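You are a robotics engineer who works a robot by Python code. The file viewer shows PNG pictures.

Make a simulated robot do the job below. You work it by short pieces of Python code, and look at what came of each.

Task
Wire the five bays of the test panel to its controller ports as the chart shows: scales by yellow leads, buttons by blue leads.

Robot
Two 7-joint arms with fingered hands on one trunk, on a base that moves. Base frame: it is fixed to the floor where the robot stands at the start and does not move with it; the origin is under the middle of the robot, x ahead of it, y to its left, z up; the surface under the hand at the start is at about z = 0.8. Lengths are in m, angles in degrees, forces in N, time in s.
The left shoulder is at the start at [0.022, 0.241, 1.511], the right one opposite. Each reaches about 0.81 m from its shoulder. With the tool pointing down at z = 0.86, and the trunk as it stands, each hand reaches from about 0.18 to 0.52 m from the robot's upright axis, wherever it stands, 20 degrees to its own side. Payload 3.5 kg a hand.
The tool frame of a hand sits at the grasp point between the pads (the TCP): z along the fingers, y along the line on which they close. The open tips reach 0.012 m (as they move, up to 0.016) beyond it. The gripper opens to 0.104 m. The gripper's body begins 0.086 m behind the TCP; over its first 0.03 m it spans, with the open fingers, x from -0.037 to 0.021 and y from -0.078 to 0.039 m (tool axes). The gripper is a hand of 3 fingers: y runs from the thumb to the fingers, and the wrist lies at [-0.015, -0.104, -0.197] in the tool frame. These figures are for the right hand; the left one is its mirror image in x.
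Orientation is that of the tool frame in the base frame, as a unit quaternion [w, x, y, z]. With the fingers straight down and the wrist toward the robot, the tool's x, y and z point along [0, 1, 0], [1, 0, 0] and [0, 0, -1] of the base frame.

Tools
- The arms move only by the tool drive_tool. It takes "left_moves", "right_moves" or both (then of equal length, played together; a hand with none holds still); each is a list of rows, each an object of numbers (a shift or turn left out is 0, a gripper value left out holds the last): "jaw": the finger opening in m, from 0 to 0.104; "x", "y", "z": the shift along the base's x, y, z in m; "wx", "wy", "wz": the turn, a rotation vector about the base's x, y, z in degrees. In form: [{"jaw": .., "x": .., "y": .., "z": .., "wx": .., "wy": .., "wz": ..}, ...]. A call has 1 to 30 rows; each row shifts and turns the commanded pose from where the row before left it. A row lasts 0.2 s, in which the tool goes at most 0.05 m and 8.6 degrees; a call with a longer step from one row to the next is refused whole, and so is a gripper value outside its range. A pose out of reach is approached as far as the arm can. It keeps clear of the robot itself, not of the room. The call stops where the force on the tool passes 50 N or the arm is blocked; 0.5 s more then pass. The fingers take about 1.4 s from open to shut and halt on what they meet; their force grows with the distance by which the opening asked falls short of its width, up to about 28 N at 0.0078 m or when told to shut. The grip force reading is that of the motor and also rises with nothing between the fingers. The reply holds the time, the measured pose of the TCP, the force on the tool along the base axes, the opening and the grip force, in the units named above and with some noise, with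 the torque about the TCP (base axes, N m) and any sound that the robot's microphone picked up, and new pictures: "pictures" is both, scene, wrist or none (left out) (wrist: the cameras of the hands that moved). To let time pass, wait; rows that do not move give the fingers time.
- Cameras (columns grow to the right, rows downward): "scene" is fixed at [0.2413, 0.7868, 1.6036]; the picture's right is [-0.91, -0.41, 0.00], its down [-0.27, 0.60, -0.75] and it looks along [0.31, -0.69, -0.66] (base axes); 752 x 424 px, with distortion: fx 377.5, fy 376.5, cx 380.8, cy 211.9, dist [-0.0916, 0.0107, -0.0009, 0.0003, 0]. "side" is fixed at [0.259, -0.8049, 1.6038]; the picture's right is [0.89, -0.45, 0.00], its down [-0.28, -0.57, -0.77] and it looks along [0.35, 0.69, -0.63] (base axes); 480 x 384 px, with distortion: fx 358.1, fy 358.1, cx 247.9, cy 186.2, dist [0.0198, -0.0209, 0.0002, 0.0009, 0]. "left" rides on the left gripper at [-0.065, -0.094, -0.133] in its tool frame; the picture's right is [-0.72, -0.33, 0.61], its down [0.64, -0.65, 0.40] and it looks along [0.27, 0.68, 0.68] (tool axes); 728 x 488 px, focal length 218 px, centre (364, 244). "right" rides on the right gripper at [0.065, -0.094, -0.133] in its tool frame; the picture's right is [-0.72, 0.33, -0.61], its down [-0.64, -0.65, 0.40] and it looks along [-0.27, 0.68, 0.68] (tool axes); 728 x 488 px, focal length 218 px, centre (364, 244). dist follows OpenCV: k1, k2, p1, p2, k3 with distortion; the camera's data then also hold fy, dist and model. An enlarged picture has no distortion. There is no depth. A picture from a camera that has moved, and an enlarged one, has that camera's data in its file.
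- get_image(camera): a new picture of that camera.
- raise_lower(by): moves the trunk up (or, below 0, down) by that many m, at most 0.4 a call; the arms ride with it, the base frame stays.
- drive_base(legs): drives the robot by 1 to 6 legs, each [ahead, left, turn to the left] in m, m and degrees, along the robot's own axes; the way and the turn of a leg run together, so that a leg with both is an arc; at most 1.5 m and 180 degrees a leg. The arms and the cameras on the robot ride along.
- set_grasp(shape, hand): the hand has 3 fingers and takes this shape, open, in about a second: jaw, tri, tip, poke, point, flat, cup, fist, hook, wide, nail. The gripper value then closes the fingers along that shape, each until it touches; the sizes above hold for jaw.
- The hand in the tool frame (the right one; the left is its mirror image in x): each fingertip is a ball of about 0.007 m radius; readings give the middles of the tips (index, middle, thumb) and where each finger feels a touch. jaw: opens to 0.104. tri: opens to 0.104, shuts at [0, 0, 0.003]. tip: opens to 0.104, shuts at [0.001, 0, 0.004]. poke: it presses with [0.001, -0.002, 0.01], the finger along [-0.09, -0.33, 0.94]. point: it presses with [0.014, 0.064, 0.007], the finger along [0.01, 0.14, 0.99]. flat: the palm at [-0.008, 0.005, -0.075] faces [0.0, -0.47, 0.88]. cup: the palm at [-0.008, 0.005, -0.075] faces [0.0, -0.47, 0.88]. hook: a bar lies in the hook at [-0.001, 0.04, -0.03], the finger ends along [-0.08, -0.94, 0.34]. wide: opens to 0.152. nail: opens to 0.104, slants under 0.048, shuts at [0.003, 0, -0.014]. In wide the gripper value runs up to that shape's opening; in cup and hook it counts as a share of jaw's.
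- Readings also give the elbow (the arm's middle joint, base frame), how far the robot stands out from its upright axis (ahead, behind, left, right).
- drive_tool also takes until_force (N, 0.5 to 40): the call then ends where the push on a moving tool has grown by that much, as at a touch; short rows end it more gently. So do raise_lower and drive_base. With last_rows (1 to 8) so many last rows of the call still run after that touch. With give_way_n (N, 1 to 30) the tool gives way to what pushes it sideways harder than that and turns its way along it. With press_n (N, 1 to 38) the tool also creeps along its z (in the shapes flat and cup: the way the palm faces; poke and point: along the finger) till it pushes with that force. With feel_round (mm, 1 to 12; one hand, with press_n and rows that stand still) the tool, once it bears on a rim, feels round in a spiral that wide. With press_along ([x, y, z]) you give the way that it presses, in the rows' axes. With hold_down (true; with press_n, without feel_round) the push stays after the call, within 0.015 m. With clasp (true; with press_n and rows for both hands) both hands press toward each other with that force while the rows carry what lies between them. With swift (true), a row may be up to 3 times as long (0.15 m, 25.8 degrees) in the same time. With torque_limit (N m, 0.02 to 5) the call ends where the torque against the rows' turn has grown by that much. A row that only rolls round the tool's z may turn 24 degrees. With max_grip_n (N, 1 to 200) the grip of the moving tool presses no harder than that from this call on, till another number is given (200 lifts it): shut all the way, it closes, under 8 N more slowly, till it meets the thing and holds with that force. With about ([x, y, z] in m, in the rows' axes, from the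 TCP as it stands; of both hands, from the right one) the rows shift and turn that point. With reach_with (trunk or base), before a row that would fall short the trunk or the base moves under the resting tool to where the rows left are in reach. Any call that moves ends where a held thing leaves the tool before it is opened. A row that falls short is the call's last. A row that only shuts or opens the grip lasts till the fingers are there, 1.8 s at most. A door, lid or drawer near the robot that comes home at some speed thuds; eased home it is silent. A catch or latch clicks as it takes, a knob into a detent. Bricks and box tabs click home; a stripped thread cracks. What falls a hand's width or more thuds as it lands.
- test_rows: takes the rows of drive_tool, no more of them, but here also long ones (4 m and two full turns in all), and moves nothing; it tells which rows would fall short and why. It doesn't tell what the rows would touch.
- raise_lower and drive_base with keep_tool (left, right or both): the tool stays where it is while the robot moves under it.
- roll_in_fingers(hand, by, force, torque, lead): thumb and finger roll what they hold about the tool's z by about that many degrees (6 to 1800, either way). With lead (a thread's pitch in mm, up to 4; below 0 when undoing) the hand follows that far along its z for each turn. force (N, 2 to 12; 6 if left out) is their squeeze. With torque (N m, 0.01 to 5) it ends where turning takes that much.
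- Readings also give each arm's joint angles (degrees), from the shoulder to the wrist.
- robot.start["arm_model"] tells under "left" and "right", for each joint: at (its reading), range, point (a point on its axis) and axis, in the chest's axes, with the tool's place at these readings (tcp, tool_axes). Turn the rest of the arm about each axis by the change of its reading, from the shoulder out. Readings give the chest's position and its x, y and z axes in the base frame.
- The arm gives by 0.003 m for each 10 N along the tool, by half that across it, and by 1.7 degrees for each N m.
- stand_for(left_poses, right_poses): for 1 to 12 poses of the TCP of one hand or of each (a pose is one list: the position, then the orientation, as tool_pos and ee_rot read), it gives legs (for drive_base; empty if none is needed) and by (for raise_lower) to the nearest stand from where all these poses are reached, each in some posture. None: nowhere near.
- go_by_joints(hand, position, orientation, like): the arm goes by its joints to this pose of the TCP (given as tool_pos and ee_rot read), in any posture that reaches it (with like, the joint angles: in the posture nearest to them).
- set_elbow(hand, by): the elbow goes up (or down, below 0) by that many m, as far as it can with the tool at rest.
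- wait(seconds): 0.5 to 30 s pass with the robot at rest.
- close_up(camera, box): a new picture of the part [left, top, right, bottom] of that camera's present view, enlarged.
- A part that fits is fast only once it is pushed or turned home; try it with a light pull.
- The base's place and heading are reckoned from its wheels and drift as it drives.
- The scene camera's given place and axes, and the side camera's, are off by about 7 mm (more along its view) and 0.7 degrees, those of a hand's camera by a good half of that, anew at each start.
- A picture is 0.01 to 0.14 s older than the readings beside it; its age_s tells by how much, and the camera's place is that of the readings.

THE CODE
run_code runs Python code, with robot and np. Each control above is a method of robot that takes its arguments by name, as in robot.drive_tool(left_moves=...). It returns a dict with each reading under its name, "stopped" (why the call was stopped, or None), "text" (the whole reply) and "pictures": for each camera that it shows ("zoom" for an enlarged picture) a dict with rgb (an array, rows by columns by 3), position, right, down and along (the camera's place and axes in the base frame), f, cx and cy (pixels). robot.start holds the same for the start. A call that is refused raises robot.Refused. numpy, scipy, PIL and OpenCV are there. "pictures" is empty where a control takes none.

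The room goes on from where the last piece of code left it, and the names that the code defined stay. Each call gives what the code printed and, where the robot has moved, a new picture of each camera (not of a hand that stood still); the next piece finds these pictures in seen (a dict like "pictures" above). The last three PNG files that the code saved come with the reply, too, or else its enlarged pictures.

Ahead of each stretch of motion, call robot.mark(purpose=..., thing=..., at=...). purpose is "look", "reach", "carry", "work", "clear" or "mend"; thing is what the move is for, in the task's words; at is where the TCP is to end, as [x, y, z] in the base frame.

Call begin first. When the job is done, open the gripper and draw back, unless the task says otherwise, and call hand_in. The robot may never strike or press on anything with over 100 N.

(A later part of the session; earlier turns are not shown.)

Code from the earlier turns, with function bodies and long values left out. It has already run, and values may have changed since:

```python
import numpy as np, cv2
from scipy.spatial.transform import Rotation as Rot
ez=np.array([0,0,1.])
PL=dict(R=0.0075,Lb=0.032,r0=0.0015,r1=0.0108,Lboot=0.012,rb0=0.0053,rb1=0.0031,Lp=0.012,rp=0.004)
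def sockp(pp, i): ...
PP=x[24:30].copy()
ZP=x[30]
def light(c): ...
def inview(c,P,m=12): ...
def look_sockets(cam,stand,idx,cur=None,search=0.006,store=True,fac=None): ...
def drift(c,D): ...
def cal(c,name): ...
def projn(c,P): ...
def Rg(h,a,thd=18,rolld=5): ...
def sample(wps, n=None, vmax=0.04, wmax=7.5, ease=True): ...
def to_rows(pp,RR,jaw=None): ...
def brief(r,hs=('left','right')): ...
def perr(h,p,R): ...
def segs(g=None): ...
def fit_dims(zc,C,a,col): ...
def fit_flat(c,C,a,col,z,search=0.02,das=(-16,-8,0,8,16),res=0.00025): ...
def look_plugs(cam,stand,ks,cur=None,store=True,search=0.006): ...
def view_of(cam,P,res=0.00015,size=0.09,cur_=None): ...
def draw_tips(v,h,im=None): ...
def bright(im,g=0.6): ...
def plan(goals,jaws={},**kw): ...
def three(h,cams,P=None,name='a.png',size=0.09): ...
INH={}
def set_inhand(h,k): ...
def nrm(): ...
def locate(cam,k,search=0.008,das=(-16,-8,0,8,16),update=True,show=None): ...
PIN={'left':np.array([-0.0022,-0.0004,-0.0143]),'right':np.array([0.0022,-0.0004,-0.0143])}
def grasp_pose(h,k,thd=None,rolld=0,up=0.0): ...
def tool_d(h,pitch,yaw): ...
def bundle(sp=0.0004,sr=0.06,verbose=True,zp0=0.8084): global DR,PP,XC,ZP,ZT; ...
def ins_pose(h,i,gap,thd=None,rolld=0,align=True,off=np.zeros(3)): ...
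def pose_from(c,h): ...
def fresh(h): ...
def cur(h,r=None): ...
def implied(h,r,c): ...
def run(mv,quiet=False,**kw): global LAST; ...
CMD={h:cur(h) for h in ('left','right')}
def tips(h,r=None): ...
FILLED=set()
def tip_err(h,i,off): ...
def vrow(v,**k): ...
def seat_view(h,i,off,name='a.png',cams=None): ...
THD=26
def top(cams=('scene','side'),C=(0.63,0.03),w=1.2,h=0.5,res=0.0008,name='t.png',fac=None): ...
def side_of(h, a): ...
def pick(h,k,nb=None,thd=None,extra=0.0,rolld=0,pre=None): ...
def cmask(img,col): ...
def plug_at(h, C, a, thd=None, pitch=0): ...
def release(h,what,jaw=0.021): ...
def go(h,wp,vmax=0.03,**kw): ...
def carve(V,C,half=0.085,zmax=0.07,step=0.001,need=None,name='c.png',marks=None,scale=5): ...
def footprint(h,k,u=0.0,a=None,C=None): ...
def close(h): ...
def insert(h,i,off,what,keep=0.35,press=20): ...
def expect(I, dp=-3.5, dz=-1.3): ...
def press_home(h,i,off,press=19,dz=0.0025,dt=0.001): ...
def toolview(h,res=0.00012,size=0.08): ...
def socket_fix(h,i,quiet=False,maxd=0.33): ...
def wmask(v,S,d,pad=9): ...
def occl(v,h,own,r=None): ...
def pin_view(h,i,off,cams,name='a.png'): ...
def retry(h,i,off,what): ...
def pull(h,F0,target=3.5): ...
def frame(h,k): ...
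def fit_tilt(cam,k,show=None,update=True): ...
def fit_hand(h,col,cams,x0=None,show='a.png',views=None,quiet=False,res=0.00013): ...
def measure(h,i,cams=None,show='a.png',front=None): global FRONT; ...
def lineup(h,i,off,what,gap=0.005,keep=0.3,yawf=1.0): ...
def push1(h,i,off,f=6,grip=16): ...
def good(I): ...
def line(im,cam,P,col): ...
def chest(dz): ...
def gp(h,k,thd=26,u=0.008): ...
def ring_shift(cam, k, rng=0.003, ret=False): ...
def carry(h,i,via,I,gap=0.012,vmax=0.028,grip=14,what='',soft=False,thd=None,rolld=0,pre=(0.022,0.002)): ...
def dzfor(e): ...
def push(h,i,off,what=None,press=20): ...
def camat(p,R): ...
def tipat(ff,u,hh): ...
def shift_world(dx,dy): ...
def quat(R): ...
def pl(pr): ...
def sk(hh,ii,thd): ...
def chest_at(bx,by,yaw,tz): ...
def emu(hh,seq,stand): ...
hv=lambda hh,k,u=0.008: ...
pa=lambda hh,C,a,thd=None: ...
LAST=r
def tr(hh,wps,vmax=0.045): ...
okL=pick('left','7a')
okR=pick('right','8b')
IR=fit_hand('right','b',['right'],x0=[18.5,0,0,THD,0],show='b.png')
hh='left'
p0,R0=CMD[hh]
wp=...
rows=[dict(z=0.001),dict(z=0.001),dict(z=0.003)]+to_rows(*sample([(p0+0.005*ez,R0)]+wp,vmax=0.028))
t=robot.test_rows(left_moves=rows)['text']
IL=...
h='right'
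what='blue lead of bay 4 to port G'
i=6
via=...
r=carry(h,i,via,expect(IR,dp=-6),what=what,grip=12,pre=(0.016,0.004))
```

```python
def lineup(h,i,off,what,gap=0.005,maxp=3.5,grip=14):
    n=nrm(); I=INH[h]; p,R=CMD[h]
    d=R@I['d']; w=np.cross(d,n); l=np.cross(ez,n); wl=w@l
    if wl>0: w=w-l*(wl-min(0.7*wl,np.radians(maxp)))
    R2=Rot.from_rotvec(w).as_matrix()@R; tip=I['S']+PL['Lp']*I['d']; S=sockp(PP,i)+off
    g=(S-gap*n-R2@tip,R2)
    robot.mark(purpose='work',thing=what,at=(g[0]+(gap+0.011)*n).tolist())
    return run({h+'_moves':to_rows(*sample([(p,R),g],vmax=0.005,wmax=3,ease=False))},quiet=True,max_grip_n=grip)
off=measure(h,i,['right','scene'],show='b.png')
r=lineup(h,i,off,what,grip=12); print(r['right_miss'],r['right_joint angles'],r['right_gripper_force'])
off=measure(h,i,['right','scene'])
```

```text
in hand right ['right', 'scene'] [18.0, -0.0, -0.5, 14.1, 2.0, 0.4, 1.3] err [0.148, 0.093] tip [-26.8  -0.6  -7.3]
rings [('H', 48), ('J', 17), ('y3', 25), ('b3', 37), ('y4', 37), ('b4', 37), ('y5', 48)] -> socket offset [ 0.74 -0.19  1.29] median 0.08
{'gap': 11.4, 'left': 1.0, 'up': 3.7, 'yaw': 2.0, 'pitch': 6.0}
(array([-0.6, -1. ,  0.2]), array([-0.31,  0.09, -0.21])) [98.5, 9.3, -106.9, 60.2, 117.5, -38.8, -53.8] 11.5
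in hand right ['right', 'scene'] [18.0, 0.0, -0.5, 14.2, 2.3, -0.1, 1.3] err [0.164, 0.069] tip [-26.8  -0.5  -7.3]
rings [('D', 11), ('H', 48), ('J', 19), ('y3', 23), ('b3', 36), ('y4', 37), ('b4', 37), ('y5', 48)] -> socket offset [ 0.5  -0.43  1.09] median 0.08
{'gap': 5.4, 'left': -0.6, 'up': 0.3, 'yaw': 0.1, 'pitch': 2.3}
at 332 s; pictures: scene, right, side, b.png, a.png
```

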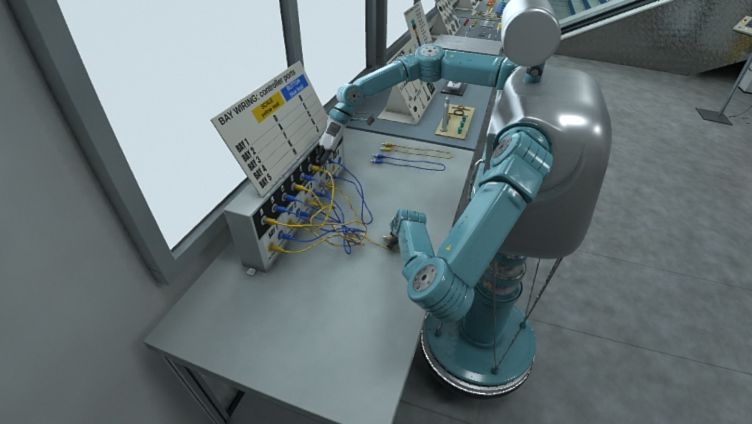

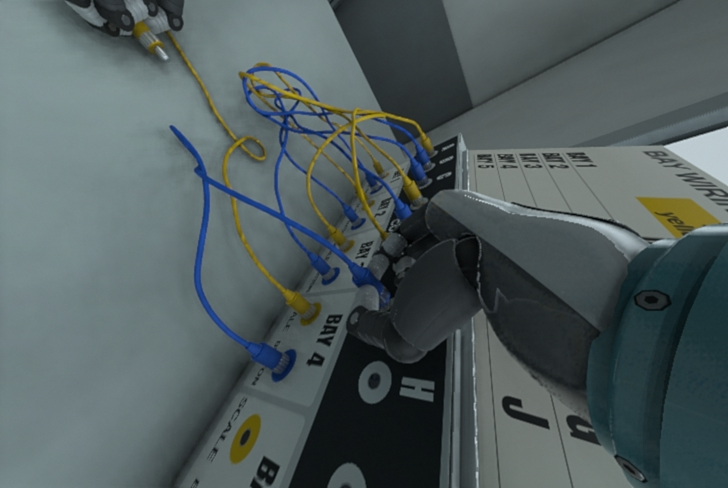

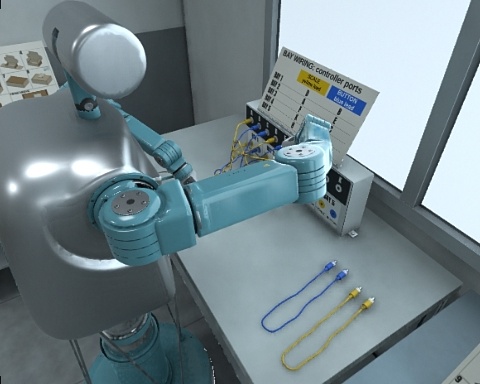

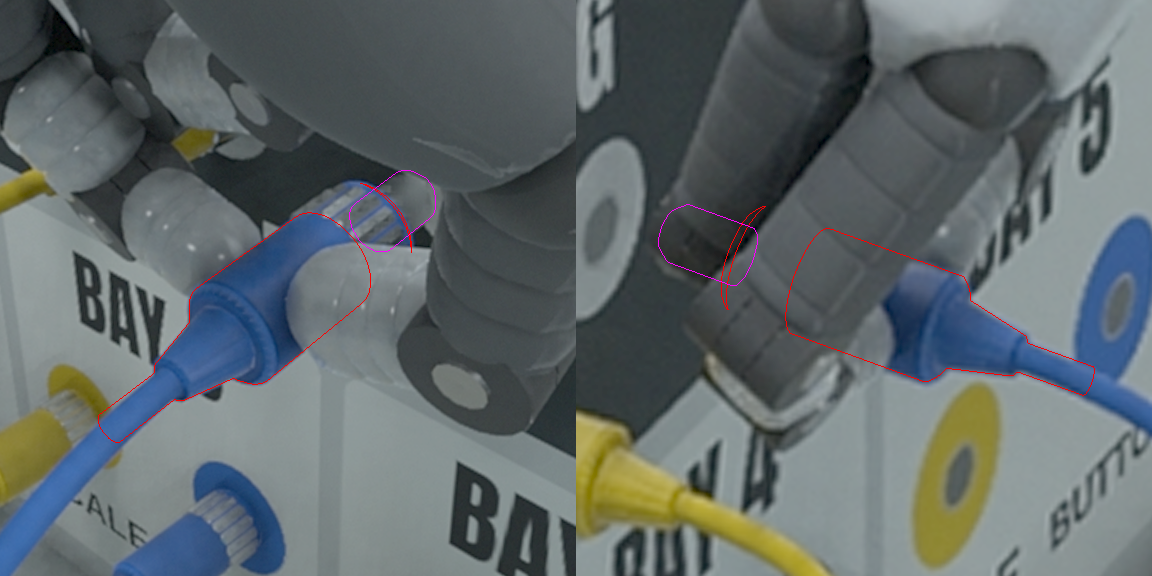

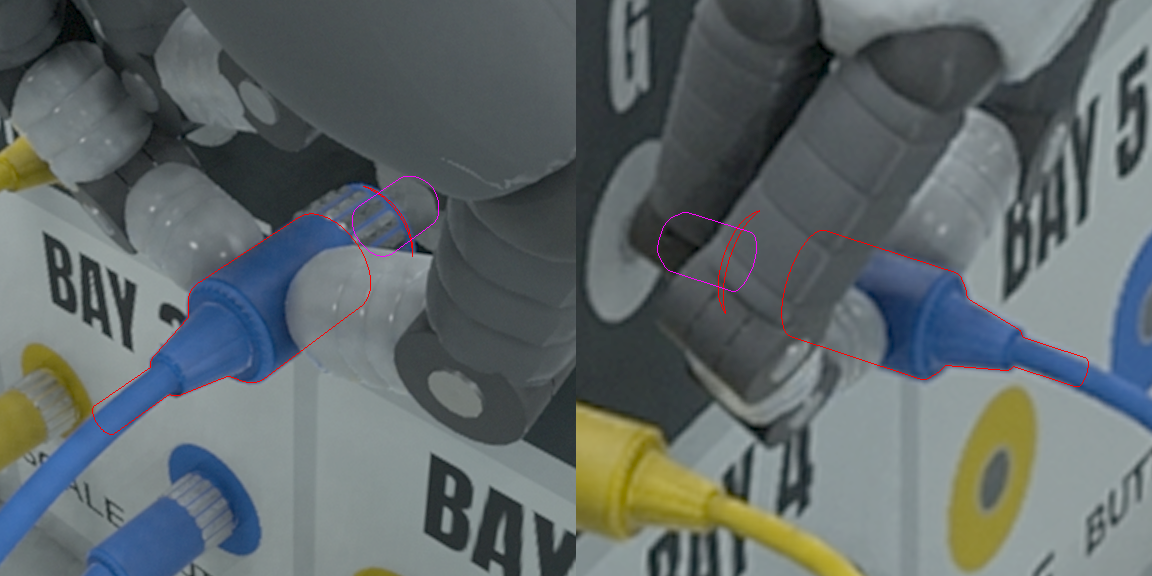

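```python
ok=push(h,i,off); print(ok,FILLED, LAST['left_grip_width'],LAST['left_gripper_force'])
seat_view(h,i,off,name='b.png',cams=['right','scene'])
FRONT=-0.001
for k in ['9a','9b','10a','10b']: f,im=locate('side',k,search=0.005,das=(-5,0,5))
top(cams=('scene',),C=(0.64,-0.25),w=0.6,h=0.45,res=0.0006)
```

```text
right at [ 0.8168 -0.057   0.9446] miss [-9.7 -0.1 -2.5] [-0.04 -0.08  0.17] F [-1.6, 0.4, -0.6] w 0.0058 gf 15.7 touch [[0.0023, 0.004, -0.0109], None, [0.0047, -0.0088, -0.0096]] elbow z 1.1985 q [97, 7, -105, 56, 118, -40, -56]
  > stopped in row 7 (right hand): the force on the tool changed by as much as was asked; the commanded pose now lies on the row's line, as far along as the tool got
{'gap': -2.3, 'left': 0.9, 'up': -2.5, 'yaw': 0.2, 'pitch': 2.4}
NOT IN THE HOLE
False {0, 1, 2, 3, 4, 5, 10, 11, 12, 13, 14, 15, 16, 17} 0.0106 3.0
9a side C [ 0.7575 -0.3369  0.8084] moved [ 0. -0.] a 13.7 err 0.1
9b side C [ 0.7669 -0.3759  0.8084] moved [-0. -0.] a 13.8 err 0.1
10a side C [ 0.7611 -0.4362  0.8084] moved [ 0. -0.] a 12.8 err 0.06
10b side C [ 0.7699 -0.4754  0.8084] moved [-0. -0.] a 12.6 err 0.06
at 334 s; pictures: scene, right, side, b.png, t.png
```

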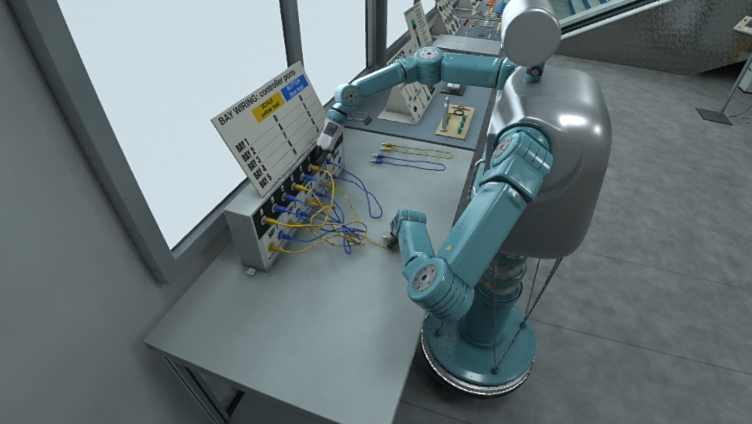

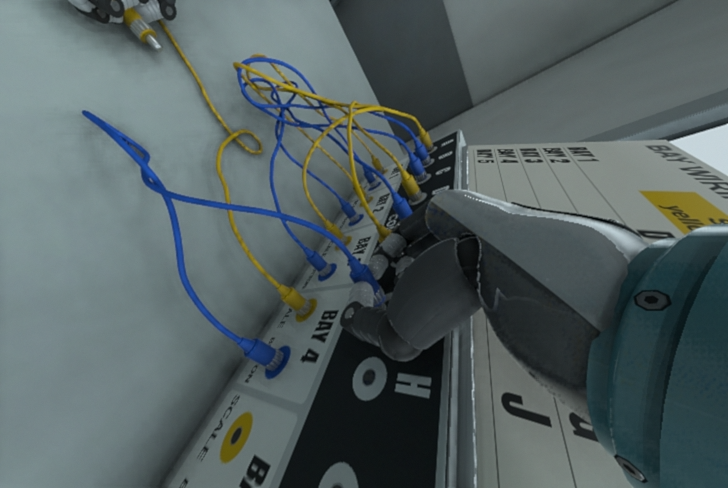

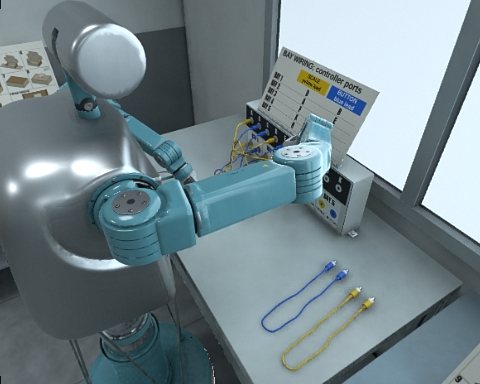

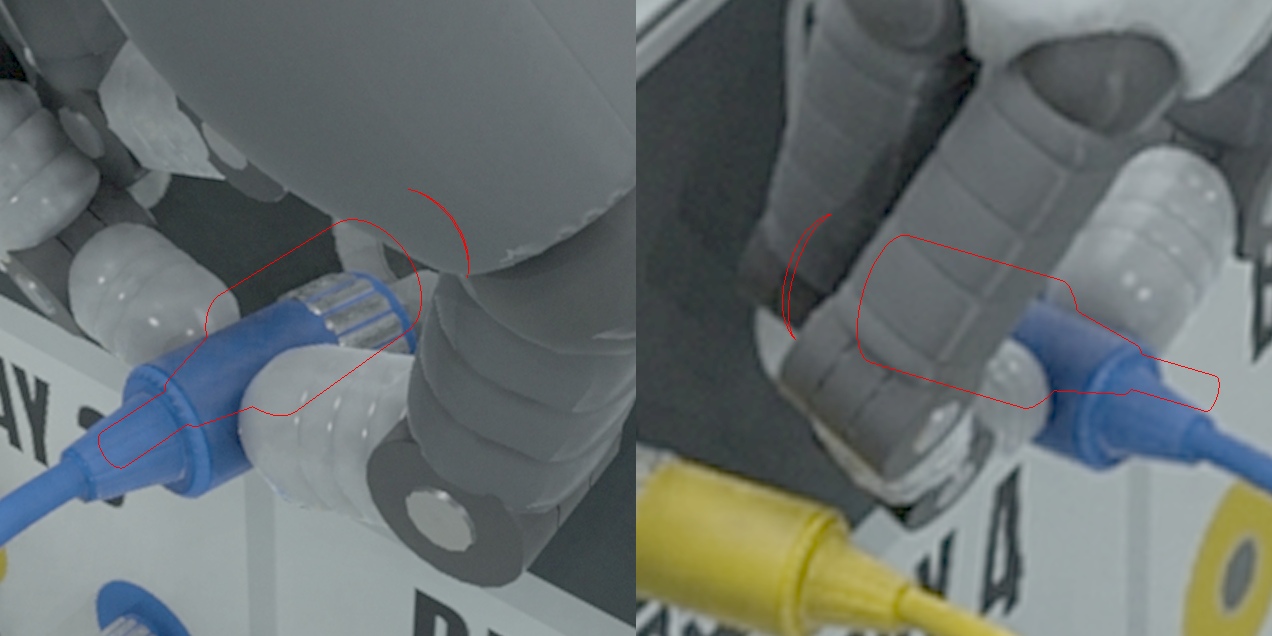

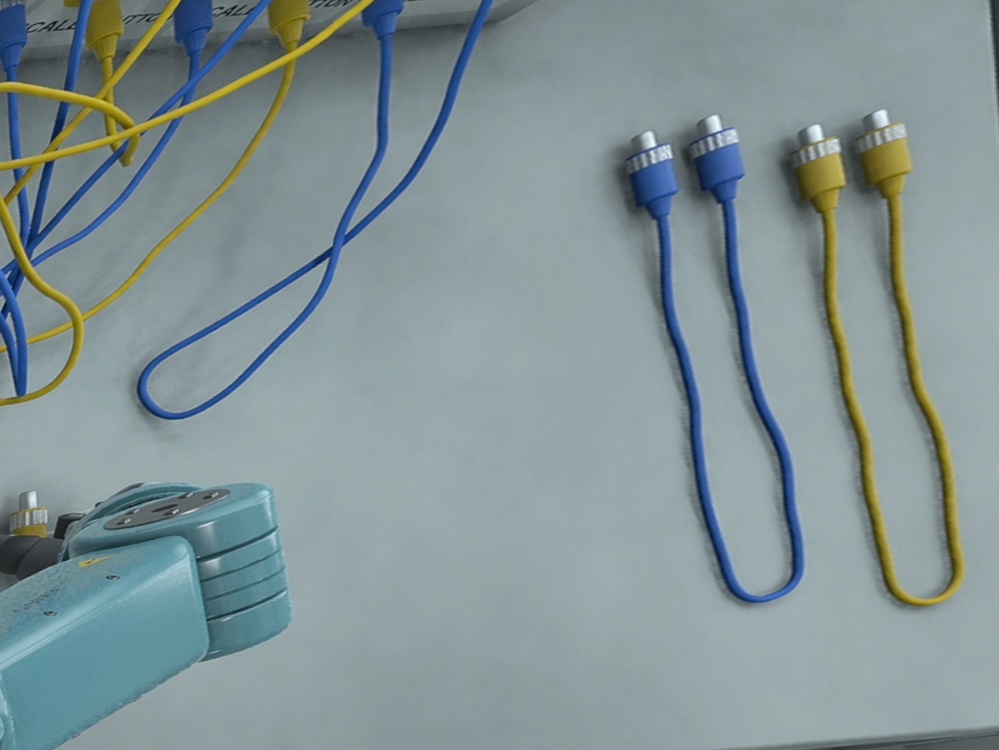

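```python
off=measure(h,i,['right','scene'],front=-0.001)
print(LAST['right_fingertips'],LAST['right_grip_width'])
off=measure(h,i,['right'],front=-0.001,show='b.png')
```

```text
in hand right ['right', 'scene'] [15.1, -0.1, -1.6, 16.6, -7.8, -0.2, -0.1] err [0.111, 0.077] tip [-23.2  -5.7  -6. ]
rings [('D', 20), ('H', 48), ('J', 18), ('y3', 30), ('b3', 36), ('y4', 37), ('b4', 37), ('y5', 48)] -> socket offset [ 0.07  0.2  -0.38] median 0.08
{'gap': 0.6, 'left': -4.9, 'up': -3.3, 'yaw': -9.8, 'pitch': 0.0}
[[0.0036, 0.009, -0.0125], [-0.0092, -0.0024, -0.0585], [0.0057, -0.014, -0.0154]] 0.0058
in hand right ['right'] [15.3, 0.1, -1.8, 15.4, -8.9] err [0.109] tip [-23.4  -6.1  -6.3]
rings [('D', 19), ('H', 48), ('J', 18), ('y3', 30), ('b3', 36), ('y4', 37), ('b4', 37), ('y5', 48)] -> socket offset [ 0.07  0.2  -0.39] median 0.09
{'gap': 0.4, 'left': -5.3, 'up': -3.0, 'yaw': -10.9, 'pitch': 1.2}
at 334 s; pictures: a.png, b.png
```

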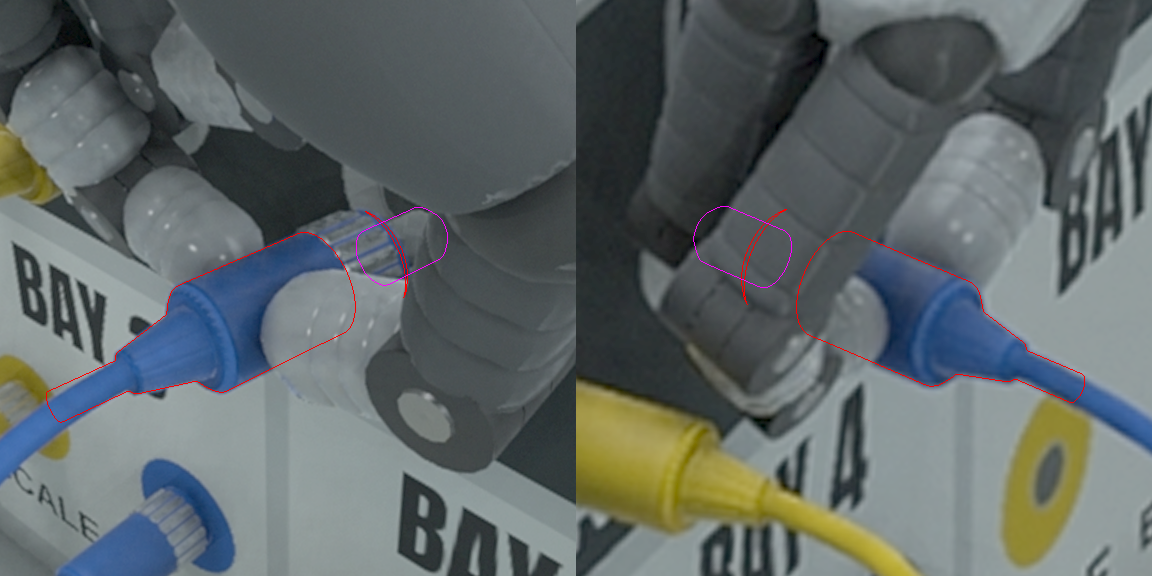

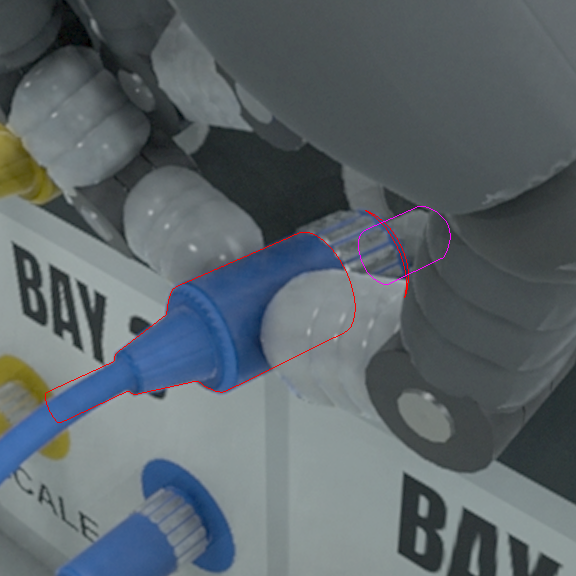

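```python
n=nrm(); l=np.cross(ez,n)
robot.mark(purpose='mend',thing=what,at=(cur(h)[0]+0.011*n+0.003*l+0.003*ez).tolist())
r=run({h+'_moves':[vrow(-0.003*n),vrow(-0.003*n+0.002*l+0.003*ez)]},max_grip_n=14)
off=measure(h,i,['right','scene'],front=-0.001)
```

```text
right at [ 0.8114 -0.0563  0.949 ] miss [ 0.7 -0.8  1.4] [ 0.01  0.01 -0.15] F [-0.3, -0.8, -0.6] w 0.0063 gf 14.1 touch [[0.0056, 0.005, -0.0114], None, [0.0038, -0.0076, -0.0111]] elbow z 1.2038 q [98, 8, -106, 59, 116, -39, -53]
in hand right ['right', 'scene'] [15.9, -0.2, -1.9, 14.7, 2.6, 1.0, 0.6] err [0.168, 0.129] tip [-24.3  -0.2  -6.2]
rings [('D', 13), ('H', 48), ('J', 17), ('y3', 24), ('b3', 36), ('y4', 37), ('b4', 37), ('y5', 48)] -> socket offset [0.98 0.48 0.91] median 0.08
{'gap': 5.7, 'left': 1.5, 'up': 0.3, 'yaw': 0.3, 'pitch': 1.8}
at 334 s; pictures: scene, right, side, a.png
```

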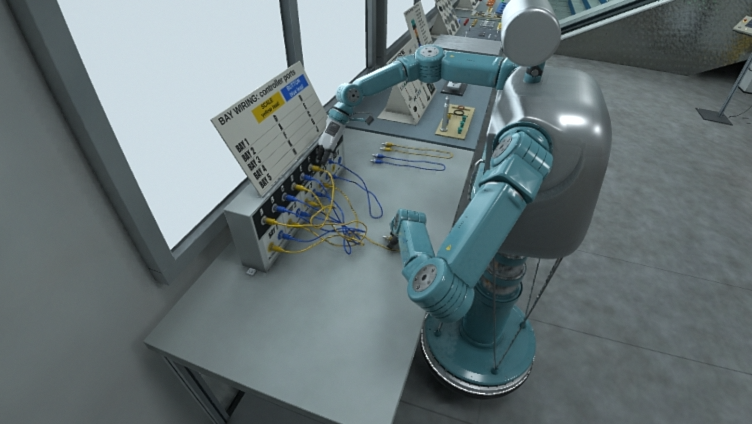

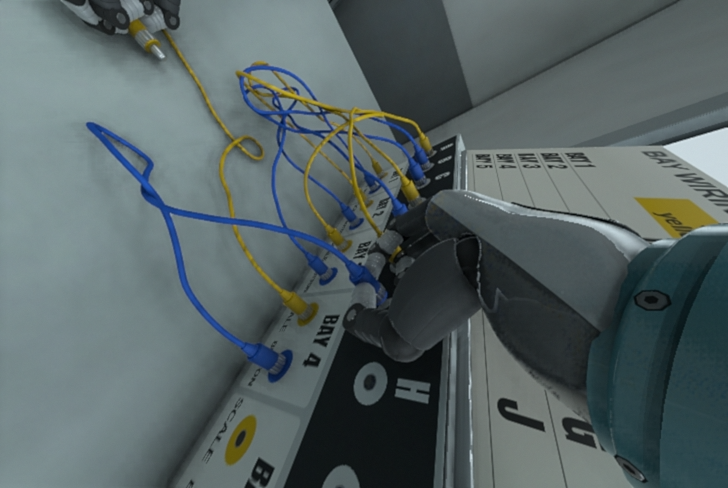

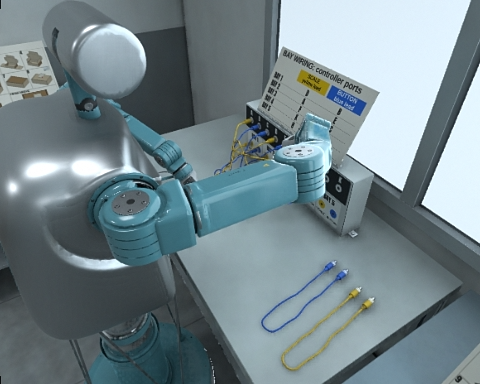

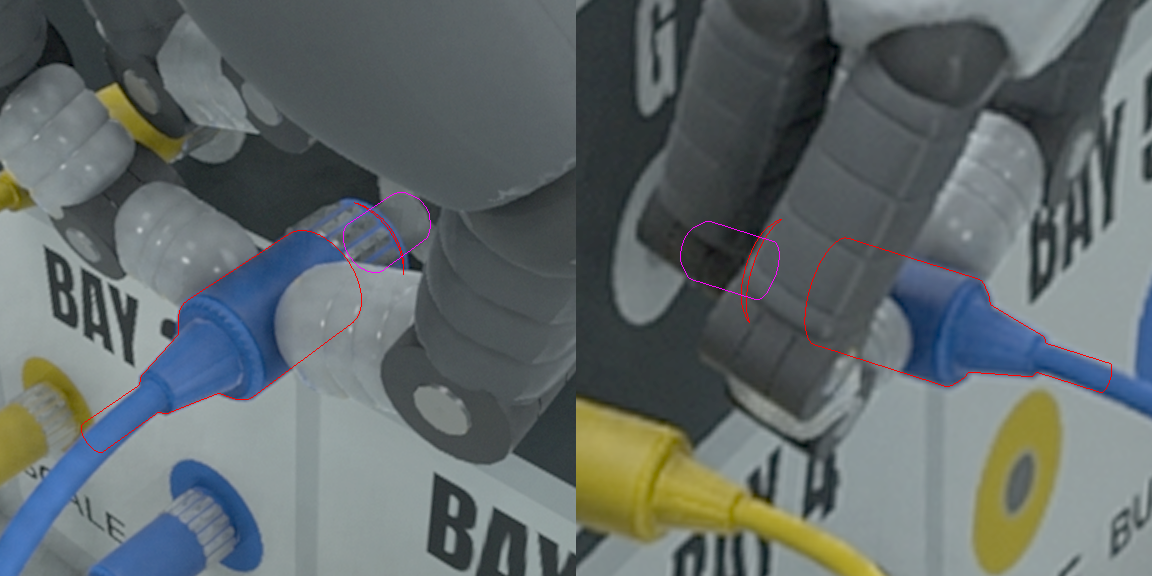

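```python
def near(h,i,off,gap=0.002,up=0.0004):
    n=nrm(); l=np.cross(ez,n); e=tip_err(h,i,off); c=(-e['left']*l-e['up']*ez)*0.001+up*ez+(e['gap']*0.001-gap)*n
    m=max(1,int(np.ceil(np.linalg.norm(c)/0.005)))
    return run({h+'_moves':[vrow(c/m)]*m},quiet=True)
def push1(h,i,off,f=6,grip=None,up=0.0005):
    n=nrm(); l=np.cross(ez,n); e=tip_err(h,i,off); c=(-e['left']*l-e['up']*ez)*0.001+up*ez; gap=e['gap']*0.001
    rows=[vrow(c+max(0,gap-0.004)*n)]+[vrow(0.002*n)]*8
    r=run({h+'_moves':rows},until_force=f,**({'max_grip_n':grip} if grip else {})); e=tip_err(h,i,off); print({k:float(v) for k,v in e.items()})
    return e['gap']<-4.0
robot.mark(purpose='work',thing=what,at=(cur(h)[0]+0.017*n).tolist())
near(h,i,off); off=measure(h,i,['right','scene'],front=-0.001)
e=tip_err(h,i,off)
if abs(e['left'])<2 and abs(e['up'])<2:
    print(push1(h,i,off))
    seat_view(h,i,off,name='b.png',cams=['right','scene'])
```

```text
in hand right ['right', 'scene'] [15.8, 0.0, -1.6, 14.0, 3.4, -0.8, 0.5] err [0.155, 0.088] tip [-24.3   0.   -6.9]
rings [('D', 22), ('H', 48), ('J', 20), ('y3', 24), ('b3', 36), ('y4', 37), ('b4', 37), ('y5', 48)] -> socket offset [-0.1  -0.66  0.19] median 0.09
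{'gap': 1.9, 'left': 0.8, 'up': 1.7, 'yaw': 1.2, 'pitch': 2.5}
right at [ 0.8223 -0.0581  0.9484] miss [-7.9 -0.6  0.6] [ 0.03 -0.07 -0.09] F [-1.3, -0.1, -0.2] w 0.0065 gf 14.4 touch [[0.0053, 0.0044, -0.0105], None, [0.0045, -0.0085, -0.0109]] elbow z 1.1918 q [96, 7, -103, 53, 117, -42, -57]
  > stopped in row 8 (right hand): the force on the tool changed by as much as was asked; the commanded pose now lies on the row's line, as far along as the tool got
{'gap': -6.1, 'left': -0.0, 'up': 1.1, 'yaw': 1.1, 'pitch': 2.6}
True
at 337 s; pictures: scene, right, side, a.png, b.png
```

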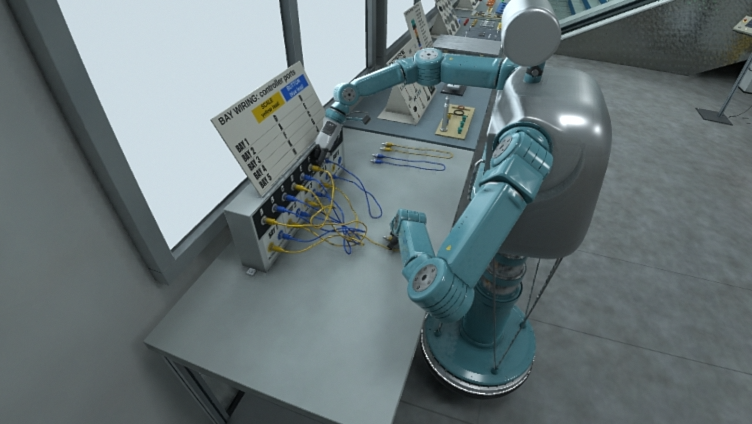

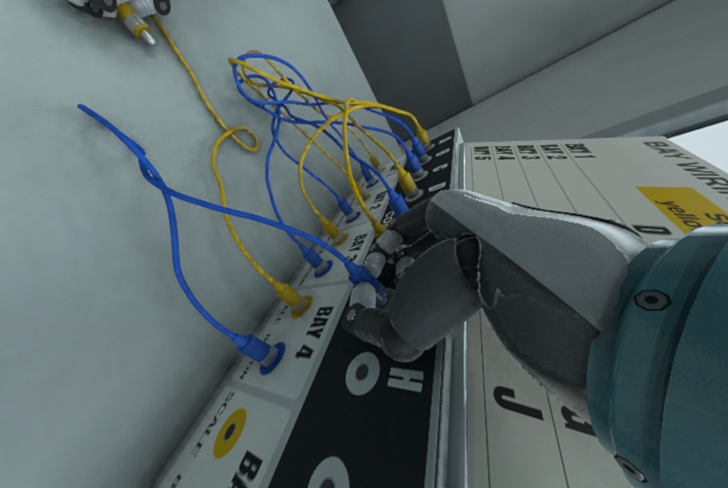

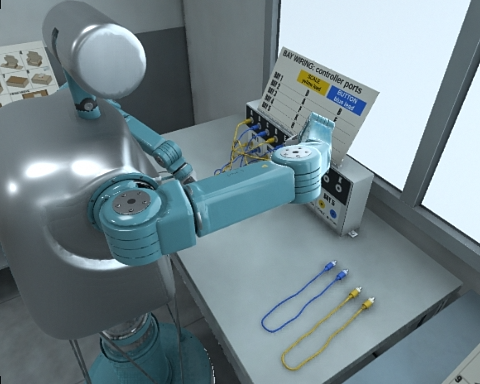

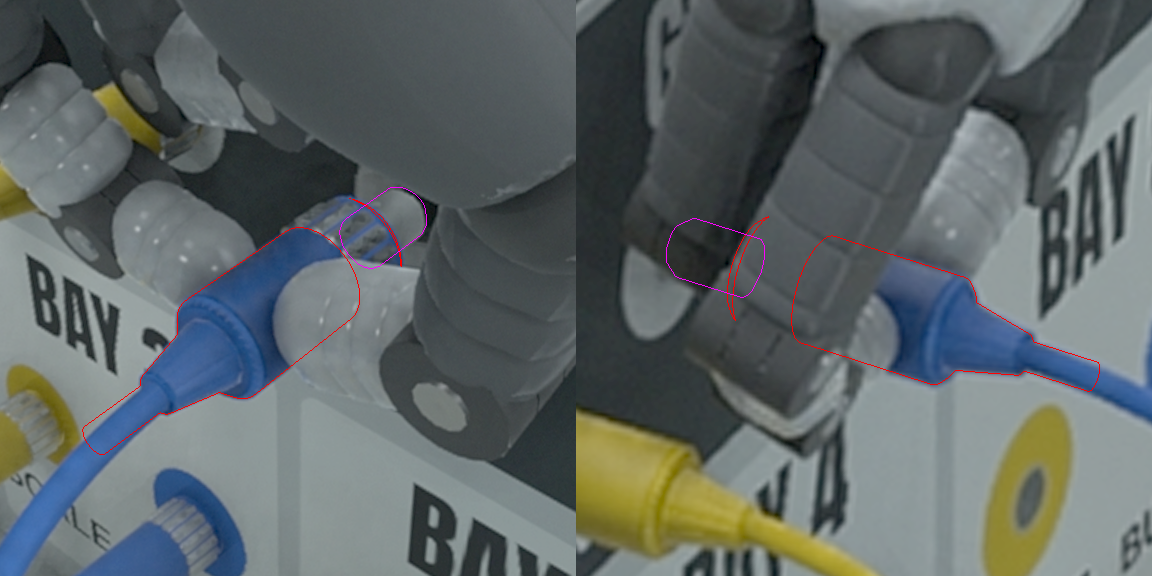

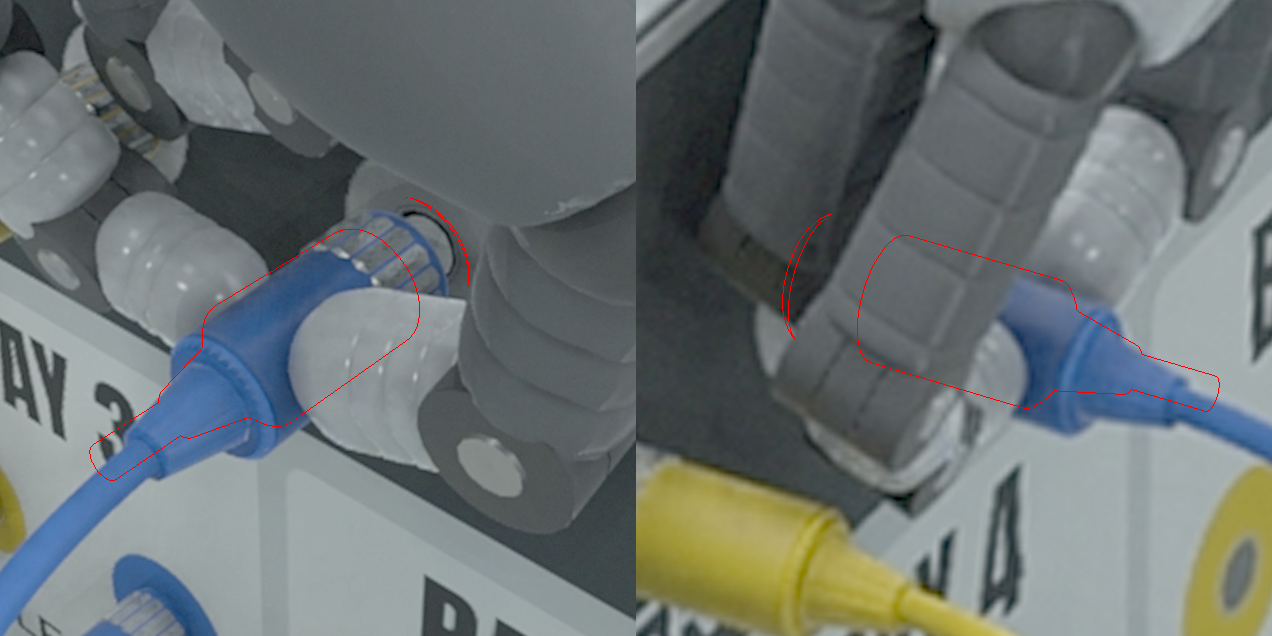

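```python
ok=press_home(h,i,off,press=20,dz=0.001,dt=0.0003); print(ok,FILLED)
seat_view(h,i,off,name='b.png',cams=['right','scene'])
```

```text
right at [ 0.827  -0.0536  0.9498] miss [4.7 4.8 0.4] [-0.11  0.3   0.72] F [-17.07, -0.23, -0.83] w 0.0062 gf 23.8 touch [[0.002, 0.0049, -0.0108], [-0.0185, 0.0247, -0.0296], [0.0075, -0.0074, -0.0093]] elbow z 1.1867 q [95, 4, -101, 48, 118, -45, -61]
[-17.6, -1.5, -0.5] [-0.03, -0.18, 0.02] {'gap': np.float64(-11.2), 'left': np.float64(4.3), 'up': np.float64(2.4), 'yaw': np.float64(1.9), 'pitch': np.float64(2.3)}
NO SNAP
False {0, 1, 2, 3, 4, 5, 10, 11, 12, 13, 14, 15, 16, 17}
at 339 s; pictures: scene, right, side, b.png
```

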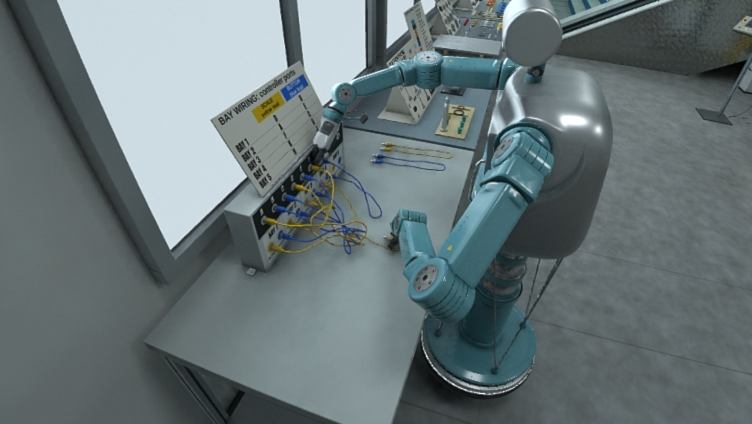

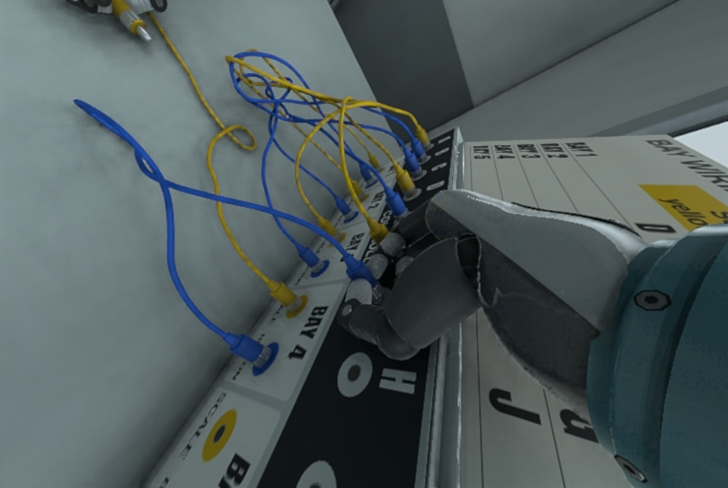

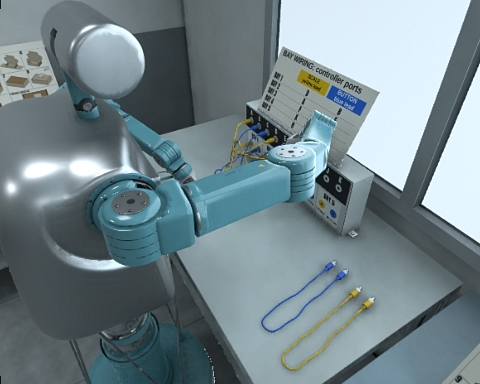

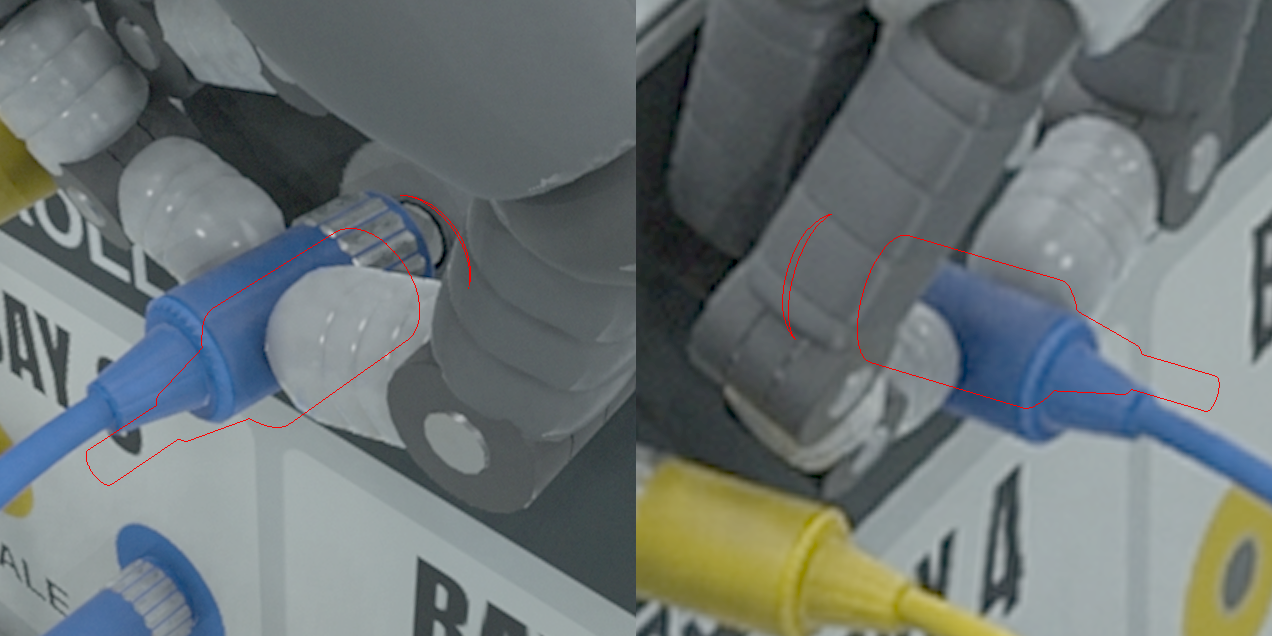

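```python
n=nrm(); l=np.cross(ez,n)
robot.mark(purpose='mend',thing=what,at=plug_at(h,sockp(PP,i)-0.023*n,PP[3])[0].tolist())
r=run({h+'_moves':[vrow(-0.0025*n-0.001*l),vrow(-0.002*n-0.001*l),{}]},max_grip_n=14)
off=measure(h,i,['right','scene'],front=0.004,show='a.png')
```

```text
right at [ 0.827 -0.056  0.949] miss [ 4.3  0.  -0.8] [0.   0.14 0.09] F [-10.3, 3.7, -1.3] w 0.0062 gf 14.3 touch [[-0.0002, 0.0063, -0.0092], None, [0.0039, -0.008, -0.0112]] elbow z 1.189 q [95, 5, -101, 50, 118, -44, -60]
in hand right ['right', 'scene'] [12.7, 0.2, -1.8, 13.4, -0.3, 0.6, 1.3] err [0.08, 0.062] tip [-21.5  -1.7  -7.7]
rings [('D', 36), ('H', 48), ('J', 21), ('y3', 22), ('b3', 36), ('y4', 37), ('b4', 37), ('y5', 48)] -> socket offset [0.94 0.19 1.25] median 0.09
{'gap': -6.9, 'left': -0.3, 'up': 0.4, 'yaw': -1.7, 'pitch': 2.8}
at 340 s; pictures: scene, side, a.png
```

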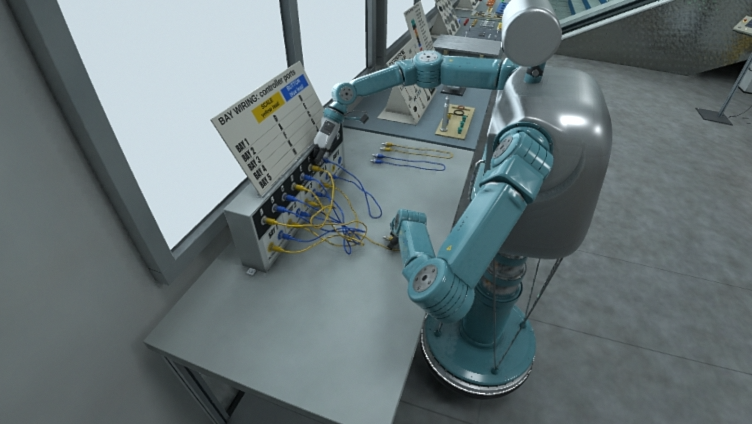

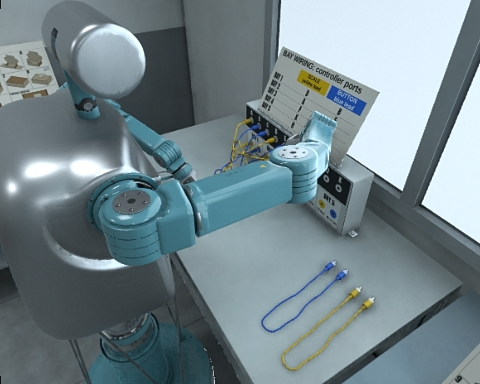

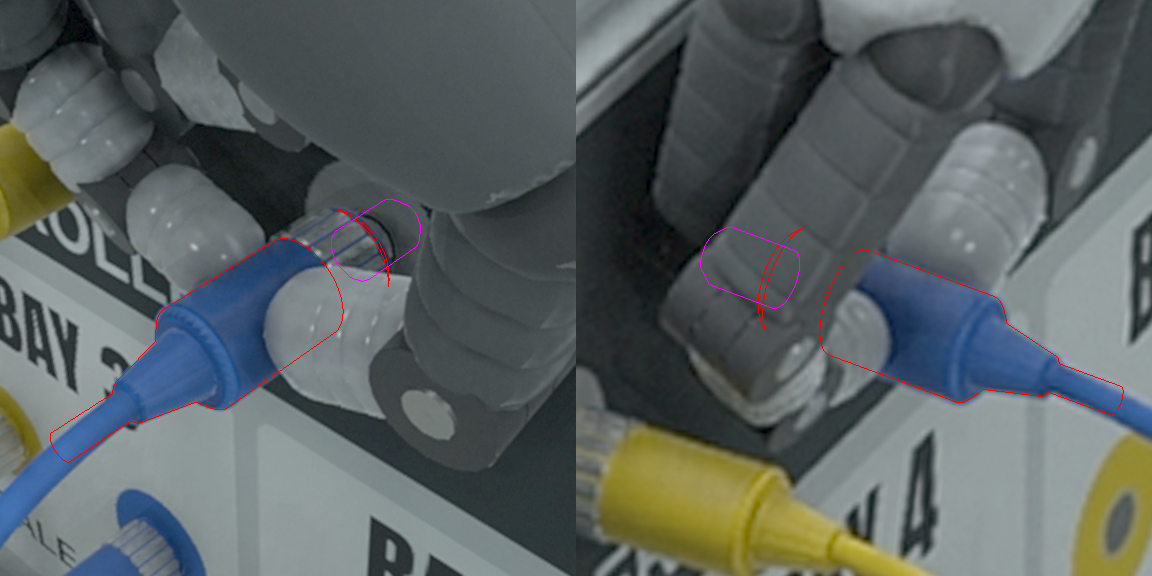

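```python
S=sockp(PP,i)+off
p,R=cur(h); print(np.round((p+R@PIN[h]-S)*1000,1))
r=run({h+'_moves':[vrow(-0.002*n+0.0008*l),vrow(-0.002*n),dict(jaw=0.018)]})
g=plug_at(h,S-0.0236*n-0.0032*ez,PP[3],thd=25)
r=run({h+'_moves':to_rows(*sample([CMD[h],g],vmax=0.004,wmax=4,ease=False))})
INH[h]['x']=np.array([19.5,0,1,20,0.])
off=measure(h,i,['right','scene'],front=0.004,show='a.png')
```

```text
[-16.9   0.1   1. ]
right at [ 0.8269 -0.0589  0.9502] miss [ 4.  -3.4  1.2] [-0.17 -0.35 -0.35] F [-0.2, 0.2, -0.4] w 0.0166 gf 0.1 touch [None, [-0.0184, 0.0256, -0.0279], None] elbow z 1.1899 q [95, 6, -102, 51, 117, -44, -59]
right at [ 0.823  -0.0569  0.9461] miss [0.6 0.8 0.4] [ 0.49  0.01 -0.23] F [0.8, 0.5, 0.1] w 0.019 gf 0.1 touch None elbow z 1.1969 q [97, 11, -106, 64, 108, -31, -52]
in hand right ['right', 'scene'] [17.8, -0.7, 1.8, 22.1, 1.0, 0.1, 0.2] err [0.122, 0.043] tip [-26.2  -0.4  -5.7]
rings [('D', 15), ('H', 45), ('J', 20), ('y3', 27), ('b3', 37), ('y4', 37), ('b4', 37), ('y5', 48)] -> socket offset [-0.05  0.9   0.84] median 0.09
{'gap': -6.7, 'left': -0.3, 'up': 0.8, 'yaw': 0.7, 'pitch': 2.9}
at 343 s; pictures: scene, right, side, a.png
```

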